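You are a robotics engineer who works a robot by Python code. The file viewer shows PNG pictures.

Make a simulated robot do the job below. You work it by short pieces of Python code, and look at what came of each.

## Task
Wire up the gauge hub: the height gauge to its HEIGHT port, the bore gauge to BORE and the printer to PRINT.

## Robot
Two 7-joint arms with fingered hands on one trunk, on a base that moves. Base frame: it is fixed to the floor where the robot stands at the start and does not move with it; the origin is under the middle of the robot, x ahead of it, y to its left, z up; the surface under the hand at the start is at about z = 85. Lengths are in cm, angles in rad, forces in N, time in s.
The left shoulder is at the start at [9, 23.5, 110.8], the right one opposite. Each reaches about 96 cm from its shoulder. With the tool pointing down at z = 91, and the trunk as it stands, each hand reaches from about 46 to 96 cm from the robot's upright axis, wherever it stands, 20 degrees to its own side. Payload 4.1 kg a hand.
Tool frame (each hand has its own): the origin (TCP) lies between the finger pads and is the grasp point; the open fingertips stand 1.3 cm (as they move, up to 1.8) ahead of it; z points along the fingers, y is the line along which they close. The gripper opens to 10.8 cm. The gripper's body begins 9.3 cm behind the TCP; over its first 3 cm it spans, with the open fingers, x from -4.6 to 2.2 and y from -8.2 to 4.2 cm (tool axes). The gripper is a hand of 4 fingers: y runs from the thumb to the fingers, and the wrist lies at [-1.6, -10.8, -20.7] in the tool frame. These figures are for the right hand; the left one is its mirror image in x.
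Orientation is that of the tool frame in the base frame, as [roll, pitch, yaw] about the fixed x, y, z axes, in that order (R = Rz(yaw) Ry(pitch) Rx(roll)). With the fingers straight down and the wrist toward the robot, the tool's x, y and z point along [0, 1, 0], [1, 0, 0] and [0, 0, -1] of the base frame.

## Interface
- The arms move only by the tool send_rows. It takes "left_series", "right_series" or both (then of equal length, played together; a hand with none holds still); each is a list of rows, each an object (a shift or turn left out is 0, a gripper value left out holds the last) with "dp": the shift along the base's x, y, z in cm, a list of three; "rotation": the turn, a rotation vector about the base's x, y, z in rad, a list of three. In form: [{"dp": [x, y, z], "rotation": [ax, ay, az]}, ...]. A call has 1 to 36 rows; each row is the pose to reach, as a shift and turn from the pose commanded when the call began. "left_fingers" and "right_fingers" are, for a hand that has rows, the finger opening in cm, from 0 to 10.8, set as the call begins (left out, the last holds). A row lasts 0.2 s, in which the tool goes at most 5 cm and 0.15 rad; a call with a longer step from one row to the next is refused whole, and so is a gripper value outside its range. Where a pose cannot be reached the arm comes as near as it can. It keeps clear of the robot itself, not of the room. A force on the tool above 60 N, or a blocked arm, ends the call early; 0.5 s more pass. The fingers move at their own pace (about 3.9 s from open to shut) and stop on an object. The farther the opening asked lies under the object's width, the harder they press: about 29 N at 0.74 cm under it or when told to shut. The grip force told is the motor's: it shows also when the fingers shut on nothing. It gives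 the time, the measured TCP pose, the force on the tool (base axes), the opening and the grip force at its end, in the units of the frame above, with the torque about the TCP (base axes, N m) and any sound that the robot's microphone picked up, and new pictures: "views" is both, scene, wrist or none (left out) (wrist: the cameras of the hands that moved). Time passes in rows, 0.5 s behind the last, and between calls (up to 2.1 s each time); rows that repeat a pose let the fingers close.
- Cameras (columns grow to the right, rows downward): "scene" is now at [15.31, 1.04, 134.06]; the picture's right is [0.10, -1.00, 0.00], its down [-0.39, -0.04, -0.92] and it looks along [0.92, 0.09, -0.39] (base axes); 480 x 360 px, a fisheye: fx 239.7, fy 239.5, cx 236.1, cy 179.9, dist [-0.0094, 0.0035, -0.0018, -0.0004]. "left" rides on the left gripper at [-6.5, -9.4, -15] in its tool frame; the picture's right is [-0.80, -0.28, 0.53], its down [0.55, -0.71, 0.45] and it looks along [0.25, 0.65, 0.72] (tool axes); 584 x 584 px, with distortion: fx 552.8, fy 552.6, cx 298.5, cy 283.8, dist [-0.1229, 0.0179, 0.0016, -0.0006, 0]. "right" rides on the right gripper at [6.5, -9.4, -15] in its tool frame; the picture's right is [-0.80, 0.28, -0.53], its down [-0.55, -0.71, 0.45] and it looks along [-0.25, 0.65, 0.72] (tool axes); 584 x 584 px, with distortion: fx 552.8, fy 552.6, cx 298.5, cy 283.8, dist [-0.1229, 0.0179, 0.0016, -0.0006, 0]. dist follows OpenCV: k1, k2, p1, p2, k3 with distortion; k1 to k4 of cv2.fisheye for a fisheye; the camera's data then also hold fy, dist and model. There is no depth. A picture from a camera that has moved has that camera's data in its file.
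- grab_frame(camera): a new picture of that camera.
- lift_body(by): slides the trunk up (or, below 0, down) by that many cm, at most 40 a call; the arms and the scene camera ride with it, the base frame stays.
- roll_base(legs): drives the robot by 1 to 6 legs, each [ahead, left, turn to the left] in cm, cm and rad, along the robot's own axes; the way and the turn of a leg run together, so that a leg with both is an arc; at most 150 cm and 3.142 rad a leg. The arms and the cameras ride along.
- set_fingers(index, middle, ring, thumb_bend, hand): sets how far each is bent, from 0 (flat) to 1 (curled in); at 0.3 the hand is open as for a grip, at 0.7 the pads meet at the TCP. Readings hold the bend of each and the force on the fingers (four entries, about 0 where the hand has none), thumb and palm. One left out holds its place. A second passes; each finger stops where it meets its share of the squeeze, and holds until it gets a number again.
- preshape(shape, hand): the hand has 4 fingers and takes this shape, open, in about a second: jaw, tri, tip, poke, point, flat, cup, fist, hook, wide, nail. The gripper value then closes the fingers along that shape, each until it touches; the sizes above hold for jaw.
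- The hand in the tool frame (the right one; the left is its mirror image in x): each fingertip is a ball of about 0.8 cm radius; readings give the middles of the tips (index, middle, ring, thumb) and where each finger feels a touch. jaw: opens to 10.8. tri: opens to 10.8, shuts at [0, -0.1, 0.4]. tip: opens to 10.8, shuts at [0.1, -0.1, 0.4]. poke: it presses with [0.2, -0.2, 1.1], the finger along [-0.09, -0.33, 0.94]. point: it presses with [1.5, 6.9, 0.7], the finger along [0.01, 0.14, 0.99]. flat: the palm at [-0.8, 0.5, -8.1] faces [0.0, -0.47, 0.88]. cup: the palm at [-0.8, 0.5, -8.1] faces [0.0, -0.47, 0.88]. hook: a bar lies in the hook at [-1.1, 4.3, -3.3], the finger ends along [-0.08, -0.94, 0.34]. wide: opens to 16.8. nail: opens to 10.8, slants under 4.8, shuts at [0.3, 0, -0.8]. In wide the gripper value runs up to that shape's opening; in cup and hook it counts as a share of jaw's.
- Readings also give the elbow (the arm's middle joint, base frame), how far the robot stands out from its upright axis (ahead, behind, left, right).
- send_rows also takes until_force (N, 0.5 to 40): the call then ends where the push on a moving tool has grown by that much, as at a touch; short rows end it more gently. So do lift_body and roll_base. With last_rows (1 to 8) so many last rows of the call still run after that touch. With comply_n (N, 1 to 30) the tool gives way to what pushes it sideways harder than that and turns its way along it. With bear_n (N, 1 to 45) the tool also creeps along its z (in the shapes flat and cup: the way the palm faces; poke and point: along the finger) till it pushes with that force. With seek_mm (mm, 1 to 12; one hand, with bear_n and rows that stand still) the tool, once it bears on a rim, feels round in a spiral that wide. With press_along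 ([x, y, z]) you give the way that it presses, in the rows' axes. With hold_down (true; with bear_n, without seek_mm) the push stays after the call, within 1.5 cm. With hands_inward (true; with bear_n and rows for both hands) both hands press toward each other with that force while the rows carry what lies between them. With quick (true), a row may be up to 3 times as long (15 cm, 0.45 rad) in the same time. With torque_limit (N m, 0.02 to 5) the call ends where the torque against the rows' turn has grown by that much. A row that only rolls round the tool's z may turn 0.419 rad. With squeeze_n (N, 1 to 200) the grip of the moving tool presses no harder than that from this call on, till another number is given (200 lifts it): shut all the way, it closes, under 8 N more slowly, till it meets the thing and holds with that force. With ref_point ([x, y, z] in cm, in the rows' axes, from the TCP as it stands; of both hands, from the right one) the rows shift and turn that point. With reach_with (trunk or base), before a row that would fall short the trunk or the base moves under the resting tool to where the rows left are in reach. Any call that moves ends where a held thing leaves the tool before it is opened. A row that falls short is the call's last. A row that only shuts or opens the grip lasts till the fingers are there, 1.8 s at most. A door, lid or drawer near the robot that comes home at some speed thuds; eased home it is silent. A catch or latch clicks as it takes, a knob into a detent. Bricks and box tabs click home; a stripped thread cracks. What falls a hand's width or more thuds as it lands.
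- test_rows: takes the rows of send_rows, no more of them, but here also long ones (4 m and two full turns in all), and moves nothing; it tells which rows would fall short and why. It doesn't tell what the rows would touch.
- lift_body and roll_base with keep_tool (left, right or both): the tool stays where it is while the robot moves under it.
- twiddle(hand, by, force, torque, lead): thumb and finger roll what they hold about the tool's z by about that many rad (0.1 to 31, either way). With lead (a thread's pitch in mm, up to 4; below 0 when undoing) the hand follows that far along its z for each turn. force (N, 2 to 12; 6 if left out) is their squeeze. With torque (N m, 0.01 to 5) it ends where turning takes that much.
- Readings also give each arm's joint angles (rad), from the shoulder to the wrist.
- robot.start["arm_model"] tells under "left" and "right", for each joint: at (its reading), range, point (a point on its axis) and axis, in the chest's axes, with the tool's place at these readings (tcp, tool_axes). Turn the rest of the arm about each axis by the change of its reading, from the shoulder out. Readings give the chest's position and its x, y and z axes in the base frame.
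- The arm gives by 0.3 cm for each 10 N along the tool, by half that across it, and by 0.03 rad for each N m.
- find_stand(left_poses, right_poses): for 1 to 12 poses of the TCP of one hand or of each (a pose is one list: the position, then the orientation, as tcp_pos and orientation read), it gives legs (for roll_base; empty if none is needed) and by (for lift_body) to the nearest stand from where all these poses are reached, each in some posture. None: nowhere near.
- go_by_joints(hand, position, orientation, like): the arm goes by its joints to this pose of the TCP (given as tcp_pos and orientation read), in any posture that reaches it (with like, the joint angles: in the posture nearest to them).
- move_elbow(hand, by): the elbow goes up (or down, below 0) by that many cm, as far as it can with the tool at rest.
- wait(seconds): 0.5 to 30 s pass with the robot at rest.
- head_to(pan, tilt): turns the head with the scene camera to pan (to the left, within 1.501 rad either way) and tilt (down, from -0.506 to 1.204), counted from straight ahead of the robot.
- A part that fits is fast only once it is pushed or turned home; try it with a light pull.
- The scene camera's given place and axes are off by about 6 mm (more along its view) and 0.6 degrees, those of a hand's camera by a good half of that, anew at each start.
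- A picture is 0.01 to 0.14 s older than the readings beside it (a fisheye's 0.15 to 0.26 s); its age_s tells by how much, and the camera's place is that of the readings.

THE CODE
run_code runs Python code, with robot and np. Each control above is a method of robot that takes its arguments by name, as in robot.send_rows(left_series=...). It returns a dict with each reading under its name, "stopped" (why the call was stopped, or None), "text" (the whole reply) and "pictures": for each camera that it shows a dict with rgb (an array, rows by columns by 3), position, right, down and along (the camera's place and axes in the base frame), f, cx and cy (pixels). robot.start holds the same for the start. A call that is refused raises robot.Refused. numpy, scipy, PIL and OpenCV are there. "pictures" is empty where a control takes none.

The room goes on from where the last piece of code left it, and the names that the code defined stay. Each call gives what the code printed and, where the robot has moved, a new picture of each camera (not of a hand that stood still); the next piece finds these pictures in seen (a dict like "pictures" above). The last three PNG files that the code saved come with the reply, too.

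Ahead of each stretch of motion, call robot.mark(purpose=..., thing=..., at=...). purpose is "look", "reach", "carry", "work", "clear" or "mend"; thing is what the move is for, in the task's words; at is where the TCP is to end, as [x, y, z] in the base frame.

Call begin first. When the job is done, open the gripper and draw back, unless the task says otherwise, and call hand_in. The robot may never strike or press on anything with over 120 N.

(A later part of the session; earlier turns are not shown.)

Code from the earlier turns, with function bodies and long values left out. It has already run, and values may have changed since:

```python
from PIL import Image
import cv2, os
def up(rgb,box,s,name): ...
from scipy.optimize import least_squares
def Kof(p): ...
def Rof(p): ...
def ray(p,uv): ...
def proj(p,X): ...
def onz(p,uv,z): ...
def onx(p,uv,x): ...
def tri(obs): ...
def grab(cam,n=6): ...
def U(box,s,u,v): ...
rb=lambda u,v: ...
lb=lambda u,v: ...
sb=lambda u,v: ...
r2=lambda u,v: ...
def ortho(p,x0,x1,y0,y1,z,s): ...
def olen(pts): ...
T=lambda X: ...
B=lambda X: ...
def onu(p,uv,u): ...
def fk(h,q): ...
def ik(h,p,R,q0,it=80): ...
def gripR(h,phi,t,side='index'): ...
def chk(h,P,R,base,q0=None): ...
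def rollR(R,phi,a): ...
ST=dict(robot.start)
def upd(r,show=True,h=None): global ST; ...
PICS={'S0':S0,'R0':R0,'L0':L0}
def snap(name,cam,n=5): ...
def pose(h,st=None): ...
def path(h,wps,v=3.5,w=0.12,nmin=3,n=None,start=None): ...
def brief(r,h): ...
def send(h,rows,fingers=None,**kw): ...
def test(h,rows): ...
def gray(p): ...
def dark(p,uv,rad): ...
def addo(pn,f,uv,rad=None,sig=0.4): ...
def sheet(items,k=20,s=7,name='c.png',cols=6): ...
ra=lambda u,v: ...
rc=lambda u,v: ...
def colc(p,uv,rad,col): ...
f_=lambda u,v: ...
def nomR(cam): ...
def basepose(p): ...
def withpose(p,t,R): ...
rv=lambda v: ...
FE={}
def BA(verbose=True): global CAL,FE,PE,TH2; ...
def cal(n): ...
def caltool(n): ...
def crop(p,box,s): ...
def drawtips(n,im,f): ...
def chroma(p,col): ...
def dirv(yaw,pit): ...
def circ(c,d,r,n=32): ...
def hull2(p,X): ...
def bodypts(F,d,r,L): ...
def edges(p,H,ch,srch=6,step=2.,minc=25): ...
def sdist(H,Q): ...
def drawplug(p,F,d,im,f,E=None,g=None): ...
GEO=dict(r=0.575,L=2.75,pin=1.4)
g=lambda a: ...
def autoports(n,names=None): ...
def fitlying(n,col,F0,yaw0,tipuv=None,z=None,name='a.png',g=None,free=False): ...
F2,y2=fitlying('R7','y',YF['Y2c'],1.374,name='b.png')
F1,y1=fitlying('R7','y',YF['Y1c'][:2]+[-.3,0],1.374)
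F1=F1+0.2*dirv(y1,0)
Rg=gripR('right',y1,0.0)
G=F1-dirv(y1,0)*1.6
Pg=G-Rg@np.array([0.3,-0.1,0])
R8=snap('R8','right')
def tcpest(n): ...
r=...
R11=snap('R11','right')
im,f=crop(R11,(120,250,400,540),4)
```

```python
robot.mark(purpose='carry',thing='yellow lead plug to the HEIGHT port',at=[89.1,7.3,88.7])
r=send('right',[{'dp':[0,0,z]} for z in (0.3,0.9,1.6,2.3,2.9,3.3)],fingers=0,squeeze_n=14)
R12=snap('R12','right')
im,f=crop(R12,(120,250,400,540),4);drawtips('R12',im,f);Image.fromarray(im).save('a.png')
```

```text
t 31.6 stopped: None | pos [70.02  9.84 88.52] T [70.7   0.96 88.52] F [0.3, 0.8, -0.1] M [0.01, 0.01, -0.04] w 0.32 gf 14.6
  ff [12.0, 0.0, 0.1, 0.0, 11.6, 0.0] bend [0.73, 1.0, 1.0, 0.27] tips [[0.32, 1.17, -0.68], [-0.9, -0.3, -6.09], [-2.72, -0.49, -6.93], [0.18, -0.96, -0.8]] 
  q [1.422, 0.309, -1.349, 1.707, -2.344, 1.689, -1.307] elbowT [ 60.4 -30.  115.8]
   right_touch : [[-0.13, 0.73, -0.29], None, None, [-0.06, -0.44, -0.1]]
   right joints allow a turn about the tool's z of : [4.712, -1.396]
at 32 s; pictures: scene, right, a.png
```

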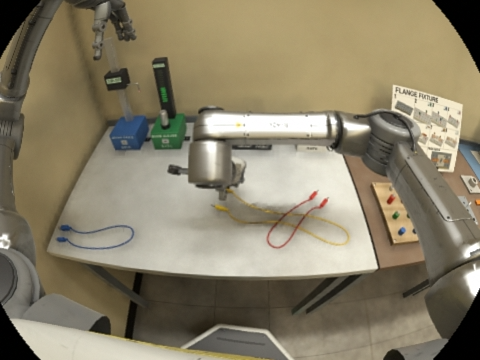

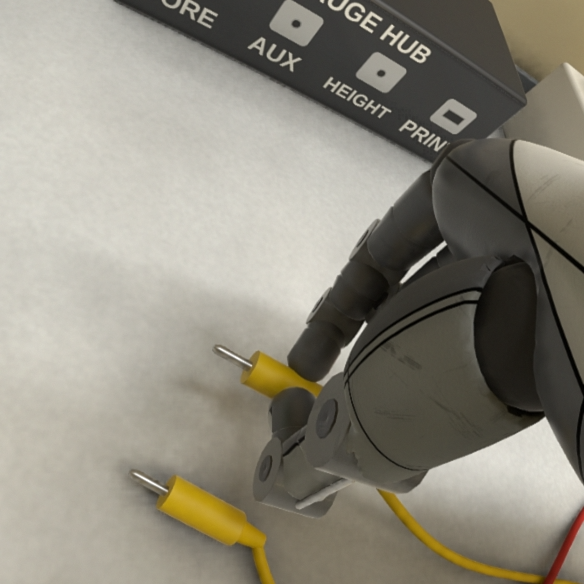

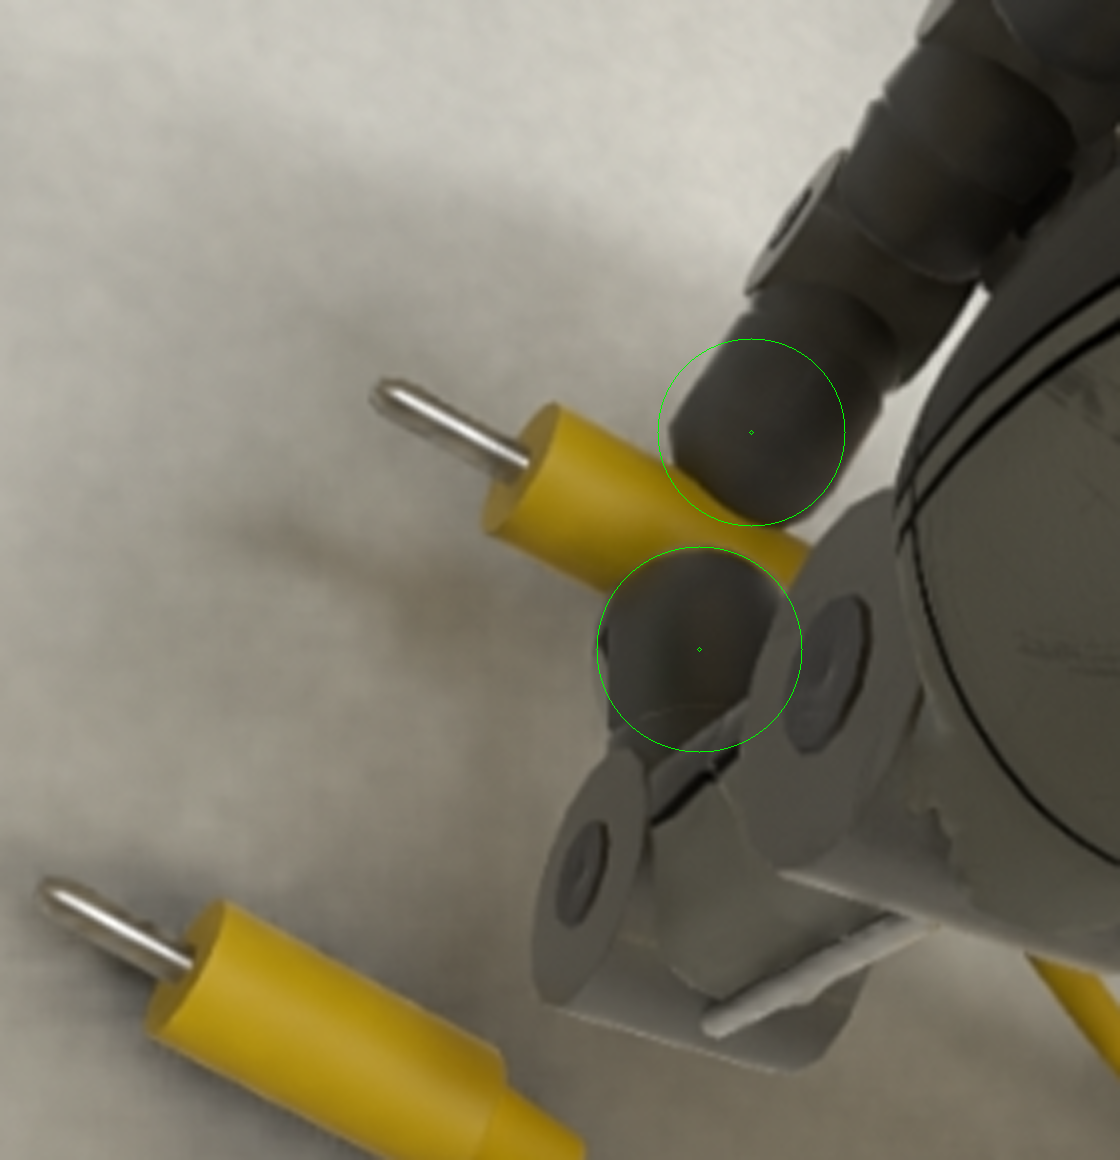

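```python
def chroma(p,col):
    f=p['rgb'].astype(float); r,g,b=f[...,0],f[...,1],f[...,2]
    c={'y':np.minimum(r,g)-b,'r':r-(g+b)/2,'b':b-r}[col]
    return c/(f.max(2)+25)*200
def fitheld(n,col,F0,d0,tipuv=None,ymid=None,name='a.png',g=None,sigd=0.06,back=1.0):
    g=g or GEO; p=caltool(n);ch=chroma(p,col)
    a0=np.array([np.arctan2(d0[1],d0[0]),np.arcsin(d0[2])]); x=np.r_[F0,a0]; G0=F0-d0*(F0[0]-0.1)/d0[0]
    for it in range(4):
        F=x[:3];d=dirv(*x[3:]);E=edges(p,hull2(p,bodypts(F,d,g['r'],g['L'])),ch,srch=8 if it==0 else 4)
        a,b=proj(p,F),proj(p,F-d*back);E=E[(E-a)@(b-a)/((b-a)@(b-a))<1]
        def res(x):
            F=x[:3];d=dirv(*x[3:]);Gp=F-d*(F[0]-0.1)/d[0]
            return np.r_[sdist(hull2(p,bodypts(F,d,g['r'],g['L'])),E)/1.0,[] if tipuv is None else (proj(p,F+d*g['pin'])-tipuv)/.5,(x[3:]-a0)/sigd,(Gp[1]-(G0[1] if ymid is None else ymid))/.04,(Gp[2]-G0[2])/.12]
        x=least_squares(res,x,loss='soft_l1',f_scale=1).x
    F=x[:3];d=dirv(*x[3:]);im,f=crop(p,(180,290,360,440),6);drawplug(p,F,d,im,f,E,g);Image.fromarray(im).save(name)
    print(n,'in tool: front',F,'dir',d,'tip',F+d*g['pin'],'grip pt',F-d*(F[0]-.1)/d[0]); return F,d
autoports('R10',['HEIGHT','PRINT']);autoports('R12',['AUX','HEIGHT','PRINT']);BA(False)
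f_=lambda u,v:U((120,250),4,u,v)
Fa,ya=fitlying('R12','y',F2+[.4,0,0],y2,tipuv=f_(42,886),name='c.png'); F2,y2=Fa,ya
Fa,ya=fitlying('R10','y',F1+[.2,0,0],y1,tipuv=f_(383,379),name='b.png')
t_,R_=tcpest('R10');Ft=R_.T@(Fa-t_);dt=R_.T@dirv(ya,0);print(t_,Ft,dt)
Fh,dh=fitheld('R12','y',Ft,dt,tipuv=f_(373,388),ymid=0.16)
def alignR(R,dtool,dworld):
    a=R@dtool; c=np.cross(a,dworld); return rv(c/np.linalg.norm(c)*np.arccos(np.clip(a@dworld,-1,1)))@R
N=dirv(0.1262,0)
Ri=alignR(rollR(gripR('right',0.1262,0),0.1262,0.35),dh,N)
tipT=Fh+dh*GEO['pin']
Ppre=FE['HEIGHT']-N*1.2-Ri@tipT
rows=path('right',[(Ppre-N*5+[0,0,1.5],rollR(gripR('right',0.4,0),0.4,0.28)),(Ppre,Ri)],v=2.5,w=0.11); test('right',rows); print(Ppre,FE['HEIGHT'])
print(chk('right',Ppre+N*2.6,Ri,(16.7,0,0,10),ST['right_joint angles']))
```

```text
R10 HEIGHT [417.166  33.466] [ 0.5 -0.7]
R10 PRINT [490.901  83.38 ] [ 0.7 -0.7]
R12 AUX [295.7    23.385] [ 0.4 -0.5]
R12 HEIGHT [380.686  72.969] [ 0.4 -0.5]
R12 PRINT [452.945 116.896] [ 0.4 -0.3]
R12 front [66.608 12.533 85.623] T [67.655  4.063 85.623] yaw 1.3727850294879642 r 0.5881799440059652 81
R10 front [70.432 11.793 85.623] T [71.356  2.849 85.623] yaw 1.4204571726137931 r 0.5834684667010774 64
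[70.043  9.875 85.321] [ 1.956  0.024 -0.309] [ 0.999 -0.037 -0.003]
R12 in tool: front [ 1.937 -0.037 -0.239] dir [ 0.997 -0.075 -0.01 ] tip [ 3.333 -0.143 -0.253] grip pt [ 0.1    0.102 -0.22 ]
13 rows: every row is in reach
right fingertips at the last pose, as now bent (base frame): [[86.9, 6.0, 89.1], [85.9, 5.4, 94.7], [84.2, 5.2, 95.6], [86.7, 7.9, 90.0]]
[86.54   7.202 88.909] [91.063  7.597 89.077]
(array([ 1.579, -0.111, -1.533,  0.035, -1.596,  1.598, -1.198]), np.float64(0.41730900938820004), np.float64(0.0), array([[ 23.66 , -16.65 , 119.54 ],
       [ 25.826, -23.358, 121.647],
       [ 36.354, -18.942, 120.419],
       [ 59.678,  -5.851, 116.804],
       [ 70.568,  -4.212, 116.326],
       [ 88.024,  10.736, 112.058],
       [ 87.938,   9.126, 106.8  ]]))
at 32 s; pictures: scene, c.png, b.png, a.png
```

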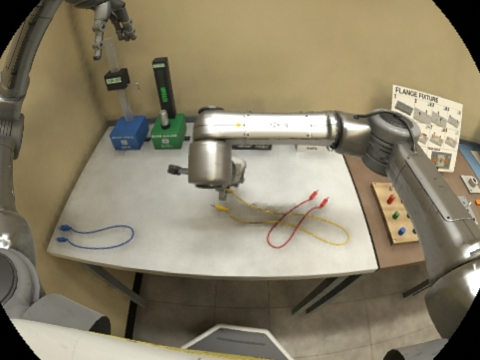

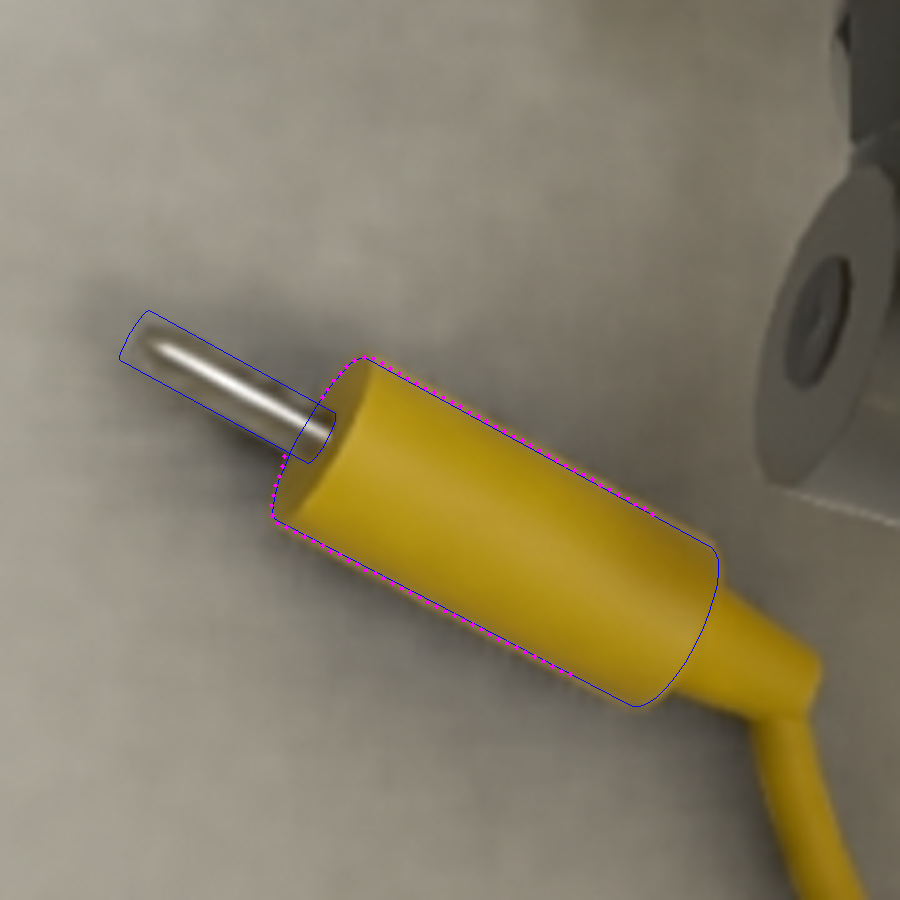

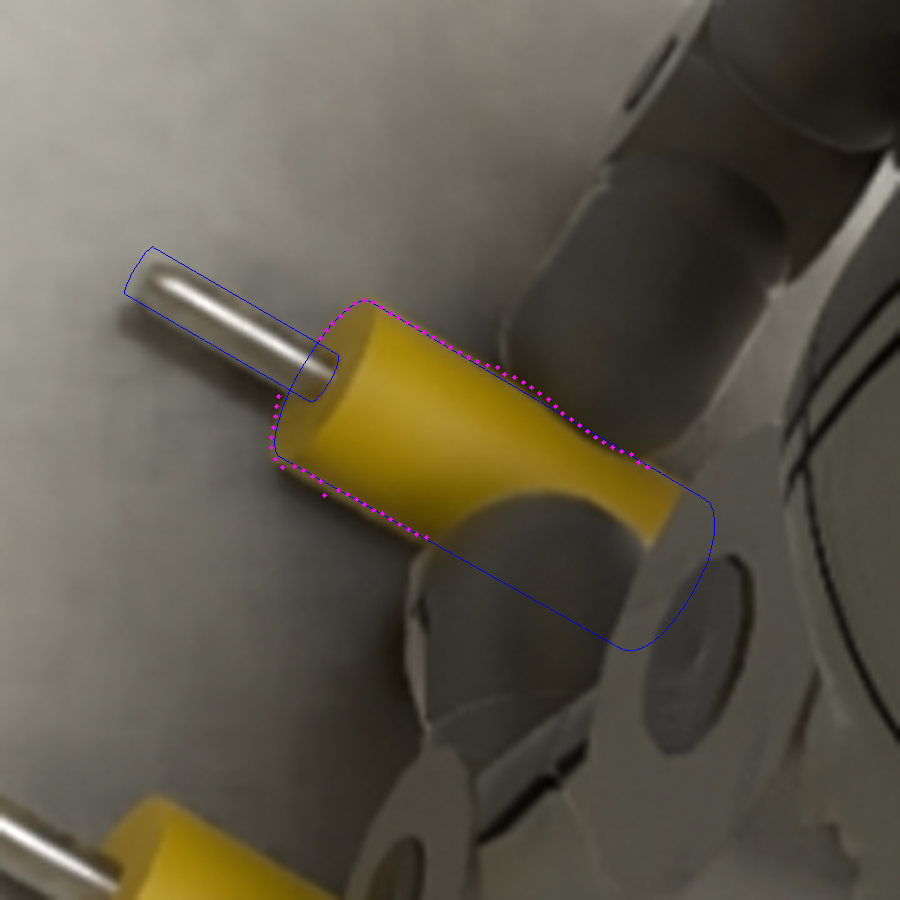

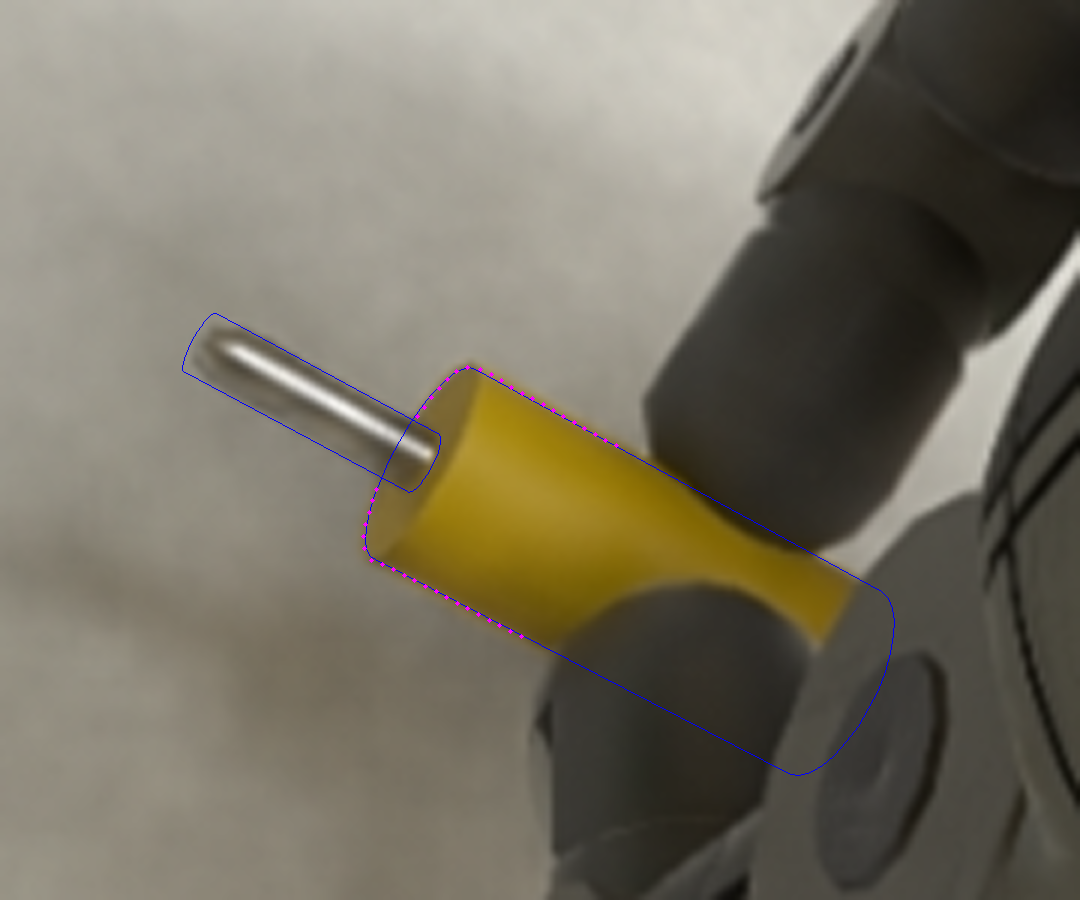

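```python
Ri=alignR(rollR(gripR('right',0.1262,0),0.1262,0.7),dh,N)
Ppre=FE['HEIGHT']-N*1.2-Ri@tipT
rows=path('right',[(Ppre-N*5+[0,0,1.2],rollR(gripR('right',0.35,0),0.35,0.58)),(Ppre,Ri)],v=2.5,w=0.11)
rt=test('right',rows+[{'dp':(np.array(rows[-1]['dp'])+N*3.5).tolist(),'rotation':rows[-1]['rotation']}])
if 'every row is in reach' in rt:
    r=send('right',rows)
    R13=snap('R13','right');S13=snap('S13','scene',10)
    im,f=crop(R13,(120,250,400,540),4);drawplug(caltool('R13'),Fh,dh,im,f);cv2.drawMarker(im,f(proj(cal('R13'),FE['HEIGHT'])),(255,0,0));Image.fromarray(im).save('a.png')
    up(S13['rgb'],(195,115,285,175),14,'b.png')
```

```text
15 rows: every row is in reach
right fingertips at the last pose, as now bent (base frame): [[90.4, 6.5, 88.7], [89.6, 4.0, 93.8], [87.9, 3.5, 94.7], [90.2, 8.0, 90.2]]
t 34.9 stopped: None | pos [86.51  7.2  88.99] T [86.73 -3.73 88.99] F [-0.1, 0.0, 0.1] M [-0.04, -0.03, -0.01] w 0.22 gf 14.2
  ff [12.8, 0.1, 0.0, 0.1, 12.1, 0.1] bend [0.73, 1.0, 1.0, 0.27] tips [[0.41, 1.08, -0.71], [-0.91, -0.2, -6.46], [-2.72, -0.36, -7.08], [0.18, -0.88, -0.8]] 
  q [1.292, 0.253, -0.915, 0.791, -1.946, 1.623, -0.949] elbowT [ 59.4 -29.5 111.5]
   right_touch : [[0.24, 0.7, -0.25], None, None, [0.0, -0.39, -0.26]]
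   right joints allow a turn about the tool's z of : [0.524, -1.745]
at 35 s; pictures: scene, right, a.png, b.png
```

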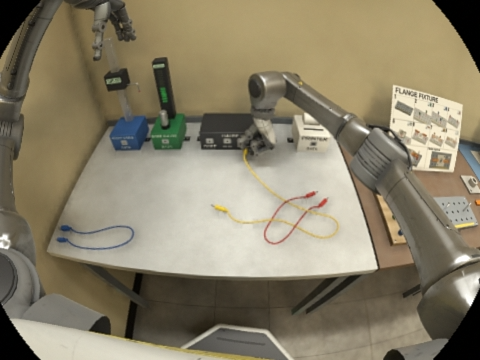

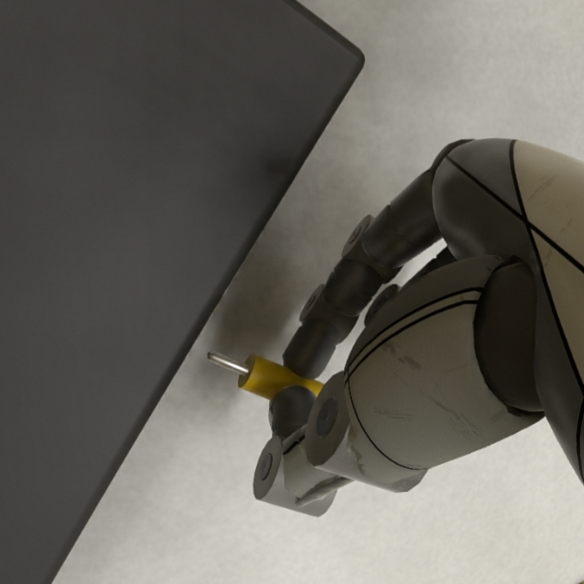

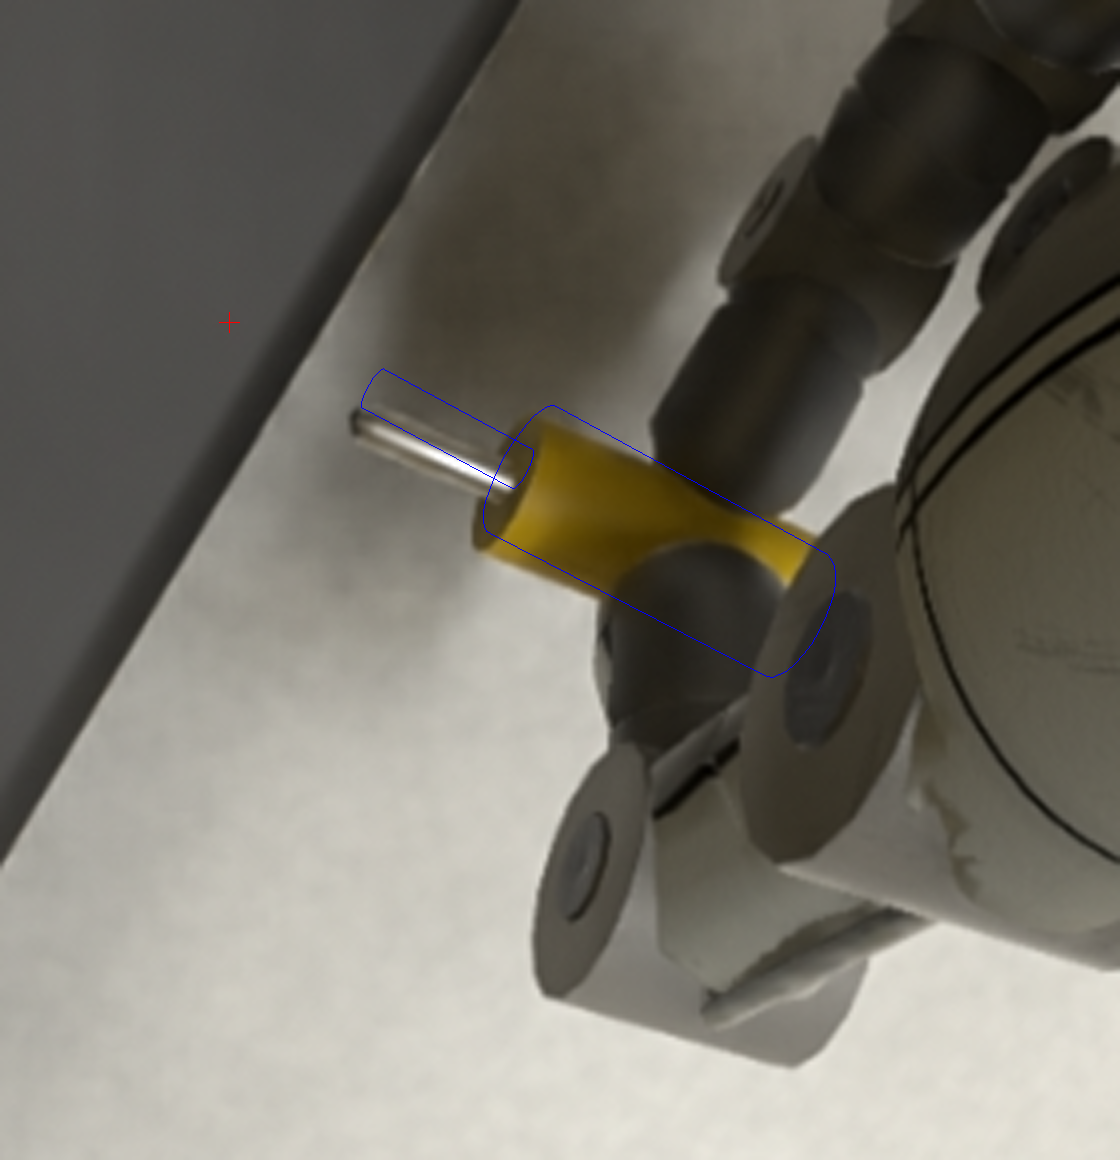

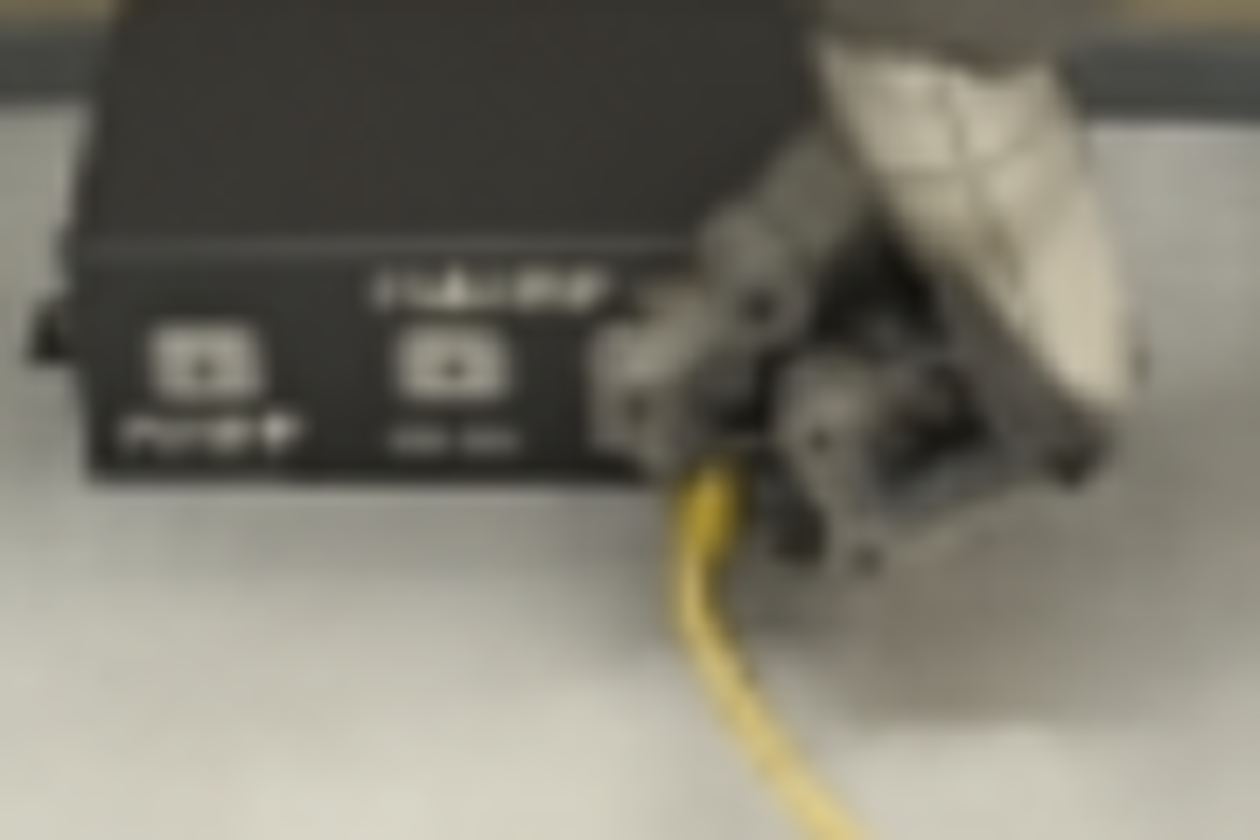

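```python
R14=snap('R14','right')
d_=np.abs(R14['rgb'].astype(int)-R13['rgb'].astype(int))[330:410,195:330].mean(); print('diff',d_)
Fh2,dh2=fitheld('R14','y',Fh,dh,tipuv=f_(351,419),ymid=0.13,sigd=0.15)
t_,R_=tcpest('R14'); print('dir world T',T(R_@dh2),'tip',T(t_+R_@(Fh2+dh2*1.4)),'port',T(FE['HEIGHT']))
g_=lambda u,v:U((195,115),14,u,v)
addo('S13','BORE',g_(205,365),sig=.4);addo('S13','AUX',g_(452,366),sig=.4);BA(False)
p=cal('S13');im,f=crop(p,(230,130,270,170),24)
Fw=t_+R_@Fh2;dw=R_@dh2;drawplug(p,Fw,dw,im,f);cv2.polylines(im,[np.array([f(u) for u in hull2(p,np.r_[circ(Fw-dw*2.75,dw,.42),circ(Fw-dw*3.85,dw,.25)])])],True,(255,0,0),1)
Image.fromarray(im).save('b.png')
up(np.clip((R14['rgb']/255.)**0.6*255,0,255).astype(np.uint8),(190,320,340,430),8,'c.png')
```

```text
diff 2.5071296296296297
R14 in tool: front [1.787 0.074 0.212] dir [ 0.956 -0.004  0.292] tip [3.126 0.068 0.621] grip pt [ 0.1    0.081 -0.302]
dir world T [ 0.951  0.146 -0.272] tip [89.814 -3.571 88.268] port [91.296 -3.907 89.077]
at 35 s; pictures: a.png, b.png, c.png
```

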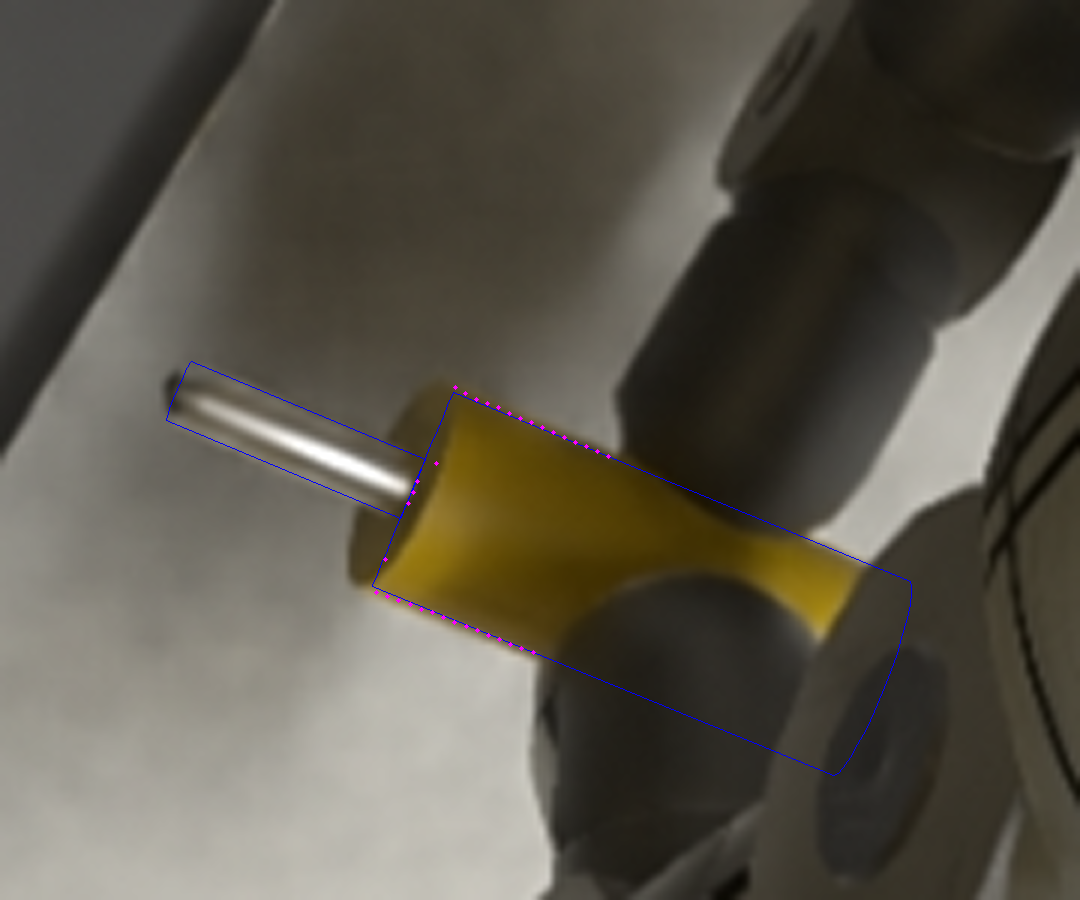

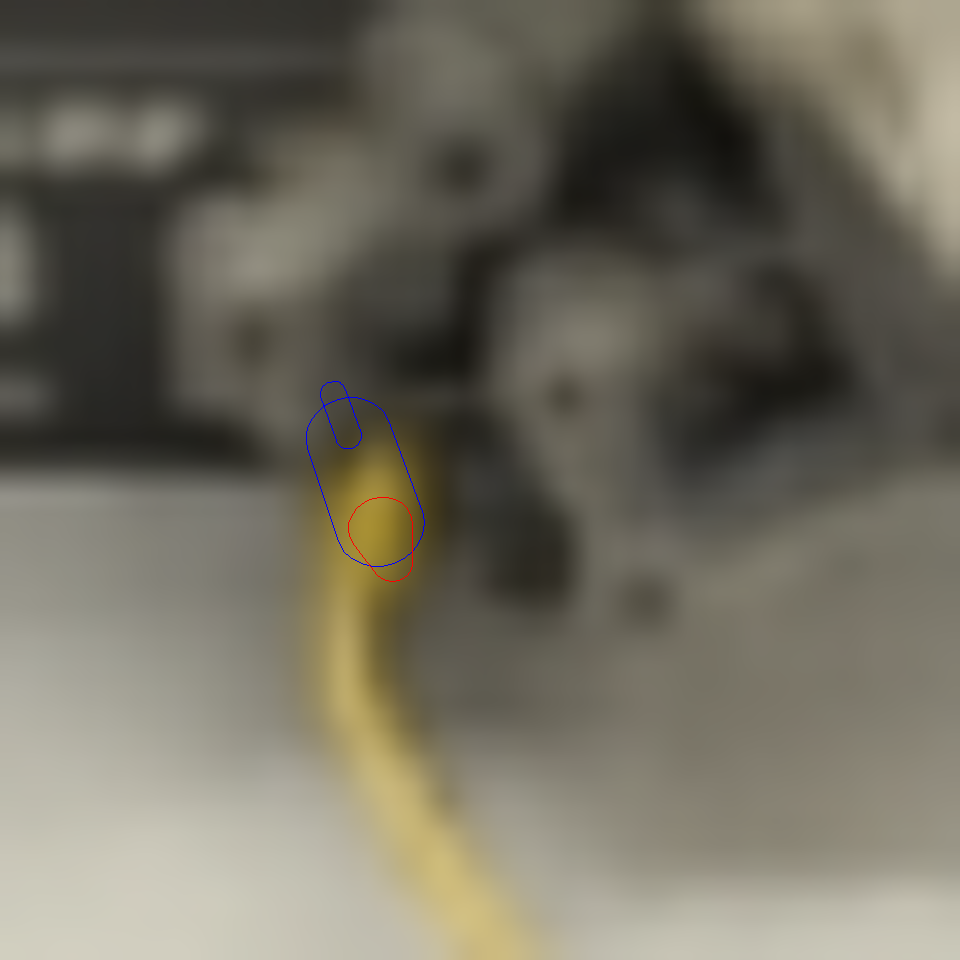

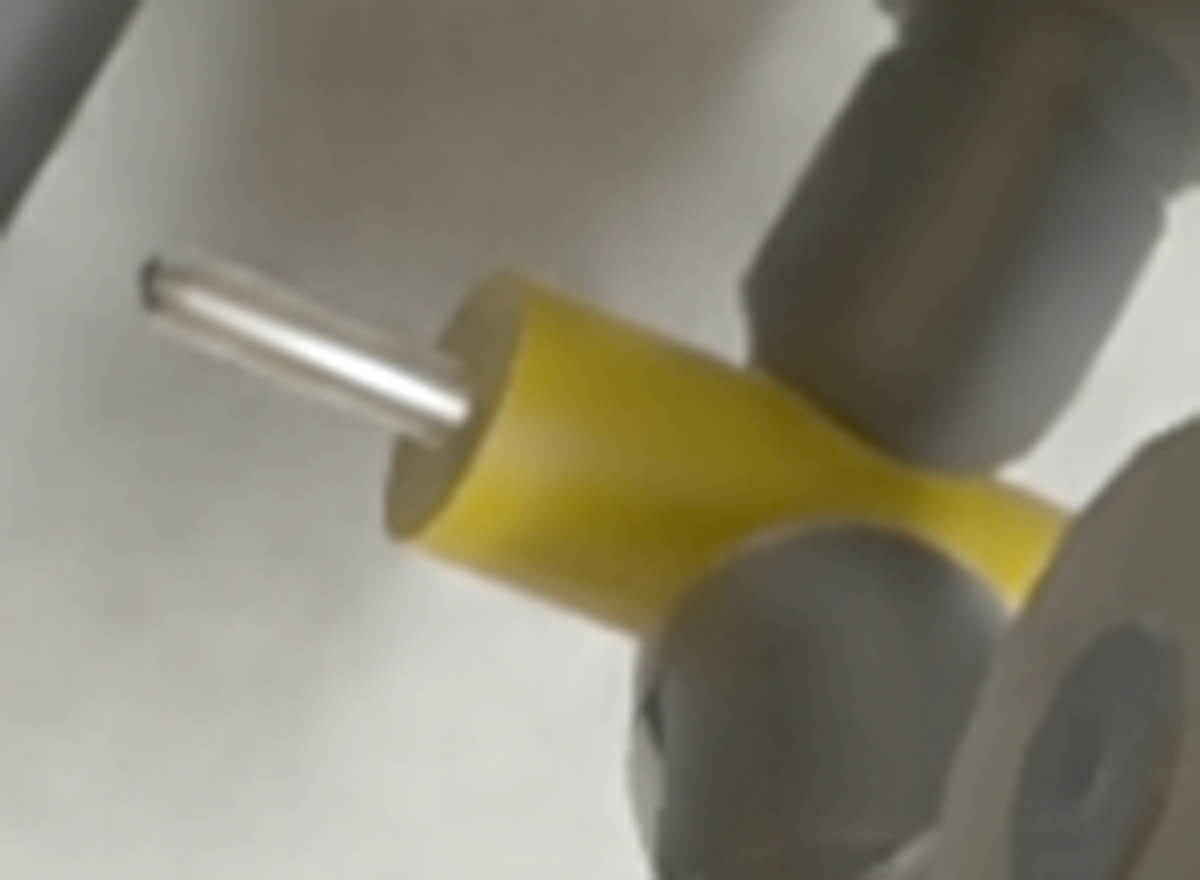

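```python
def cdist(C,Q):
    return sdist(C,Q)
def fitheld(n,col,F0,d0,tipuv,rim,ymid=0.12,name='a.png',sigd=0.15,back=1.0,zmid=-0.25):
    g=GEO; p=caltool(n);ch=chroma(p,col);rim=np.array(rim)
    a0=np.array([np.arctan2(d0[1],d0[0]),np.arcsin(d0[2])]); x=np.r_[F0,a0];E=np.zeros((0,2))
    for it in range(3):
        def res(x):
            F=x[:3];d=dirv(*x[3:]);Gp=F-d*(F[0]-0.1)/d[0]
            return np.r_[sdist(hull2(p,bodypts(F,d,g['r']+.005,g['L'])),E)/1.0,sdist(proj(p,circ(F,d,g['r']+.005,64)),rim)/.4,(proj(p,F+d*g['pin'])-tipuv)/.5,(x[3:]-a0)/sigd,(Gp[1]-ymid)/.04,(Gp[2]-zmid)/.12]
        x=least_squares(res,x,loss='soft_l1',f_scale=1.5).x
        F=x[:3];d=dirv(*x[3:]);E=edges(p,hull2(p,bodypts(F,d,g['r'],g['L'])),ch,srch=3.5)
        a,b=proj(p,F),proj(p,F-d*back);s=(E-a)@(b-a)/((b-a)@(b-a));E=E[(s<1)&(s>.25)]
    q=dict(p);q['rgb']=np.clip((p['rgb']/255.)**0.6*255,0,255).astype(np.uint8)
    im,f=crop(q,(190,320,340,430),8);drawplug(p,F,d,im,f,np.r_[E,rim],g);cv2.polylines(im,[np.array([f(u) for u in proj(p,circ(F,d,g['r']))])],True,(0,0,255),1);Image.fromarray(im).save(name)
    print(n,'in tool: front',F,'dir',d,'tip',F+d*g['pin'],'grip pt',F-d*(F[0]-.1)/d[0])
    t_,R_=tcpest(n); print('   world(T): dir',T(R_@d),'tip',T(t_+R_@(F+d*g['pin'])))
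    return F,d
h_=lambda *pts:np.array([U((190,320),8,*q) for q in pts]).squeeze()
def zoom(n,name='c.png',box=(190,320,340,430),s=8): up(np.clip((PICS[n]['rgb']/255.)**0.6*255,0,255).astype(np.uint8),box,s,name)
Fh2,dh2=fitheld('R14','y',Fh,dh,h_((147,282)),h_((512,268),(400,542),(440,340),(387,490),(470,295),(395,450),(527,310),(515,370),(490,435),(455,495),(425,532)))
print(T(FE['HEIGHT']))
p=cal('S13');im,f=crop(p,(230,130,270,170),24)
Fw=t_+R_@Fh2;dw=R_@dh2;drawplug(p,Fw,dw,im,f);cv2.polylines(im,[np.array([f(u) for u in hull2(p,np.r_[circ(Fw-dw*2.75,dw,.42),circ(Fw-dw*3.85,dw,.25)])])],True,(255,0,0),1)
Image.fromarray(im).save('b.png')
zoom('R12')
```

```text
R14 in tool: front [ 1.977 -0.169 -0.155] dir [ 0.987 -0.158  0.029] tip [ 3.359 -0.39  -0.115] grip pt [ 0.1    0.131 -0.21 ]
   world(T): dir [0.995 0.091 0.026] tip [90.087 -3.709 89.113]
[91.299 -3.906 89.074]
at 35 s; pictures: a.png, b.png, c.png
```

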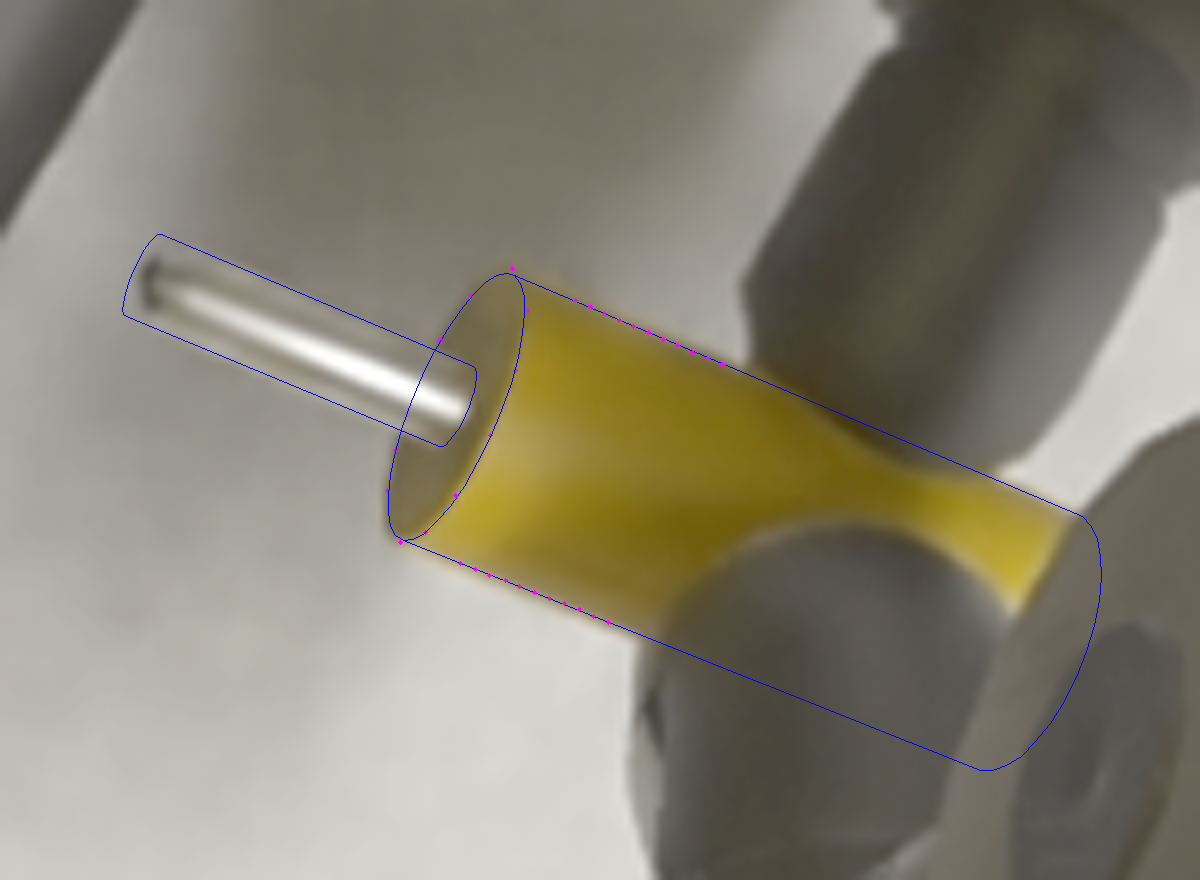

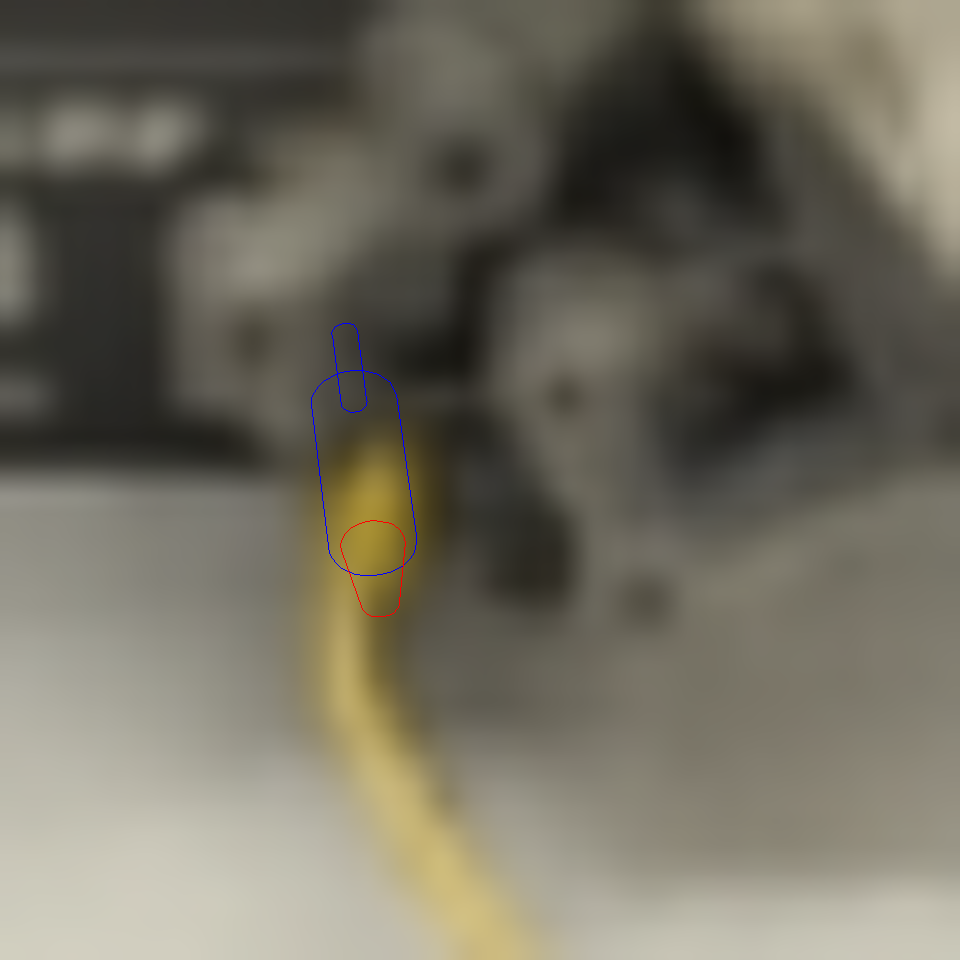

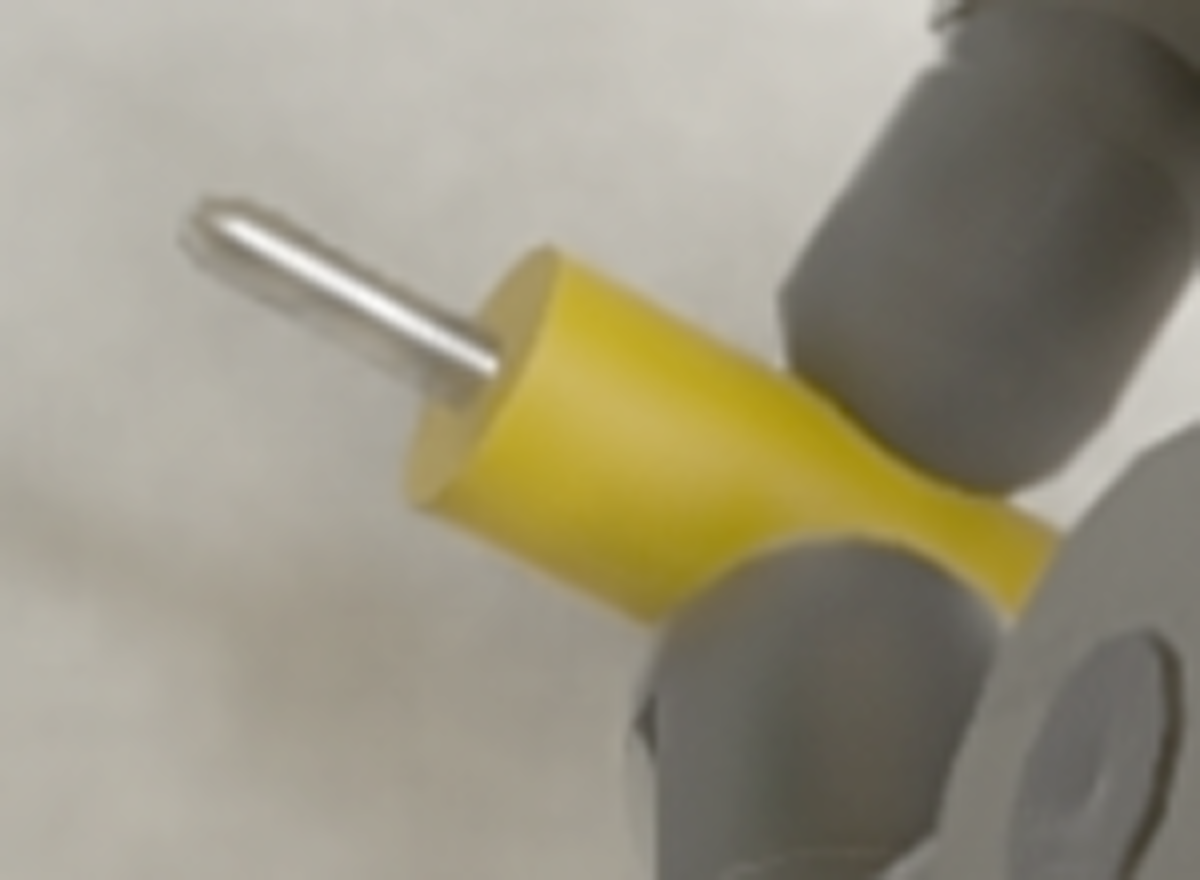

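```python
def aim(n,F,d,port,gap,pin=None,off=(0,0),v=0.5):
    t_,R_=tcpest(n); Rn=alignR(R_,d,N); tip=F+d*(GEO['pin'] if pin is None else pin)
    Pn=FE[port]-N*gap+B([0,off[0],off[1]])-Rn@tip
    return path('right',[(Pn,Rn)],v=v,w=0.05,start=(t_,R_))
robot.mark(purpose='work',thing='yellow lead plug into the HEIGHT port',at=[89.1,7.1,88.9])
r=send('right',aim('R14',Fh2,dh2,'HEIGHT',0.7))
R15=snap('R15','right')
def showheld(n,F,d,name='a.png',port=None):
    p=caltool(n);q=dict(p);q['rgb']=np.clip((p['rgb']/255.)**0.6*255,0,255).astype(np.uint8)
    im,f=crop(q,(190,320,340,430),8);drawplug(p,F,d,im,f);cv2.polylines(im,[np.array([f(u) for u in proj(p,circ(F,d,GEO['r']))])],True,(0,0,255),1)
    if port:
        cv2.line(im,f(proj(cal(n),FE[port])),f(proj(cal(n),FE[port]-N*4)),(255,0,0),1);cv2.circle(im,f(proj(cal(n),FE[port])),5,(255,0,0),1)
    Image.fromarray(im).save(name)
    t_,R_=tcpest(n); print('   world(T): dir',T(R_@d),'tip',T(t_+R_@(F+d*GEO['pin'])),'port',T(FE[port]) if port else '')
showheld('R15',Fh2,dh2,port='HEIGHT')
```

```text
t 35.7 stopped: None | pos [87.08  7.54 89.02] T [87.34 -3.46 89.02] F [-1.1, 0.0, 0.1] M [-0.03, -0.02, 0.01] w 0.18 gf 13.7
  ff [13.3, 0.0, 0.0, 0.1, 12.7, 0.1] bend [0.72, 1.0, 1.0, 0.27] tips [[0.41, 1.08, -0.71], [-0.91, -0.2, -6.46], [-2.72, -0.36, -7.08], [0.18, -0.88, -0.8]] 
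  q [1.304, 0.234, -0.908, 0.744, -1.941, 1.632, -0.883] elbowT [ 59.8 -28.3 112.2]
   right_touch : [[0.23, 0.68, -0.2], None, None, [-0.01, -0.43, -0.36]]
   right joints allow a turn about the tool's z of : [0.349, -1.92]
   world(T): dir [1.    0.    0.002] tip [90.66  -3.739 89.036] port [91.299 -3.906 89.074]
at 36 s; pictures: scene, right, a.png
```

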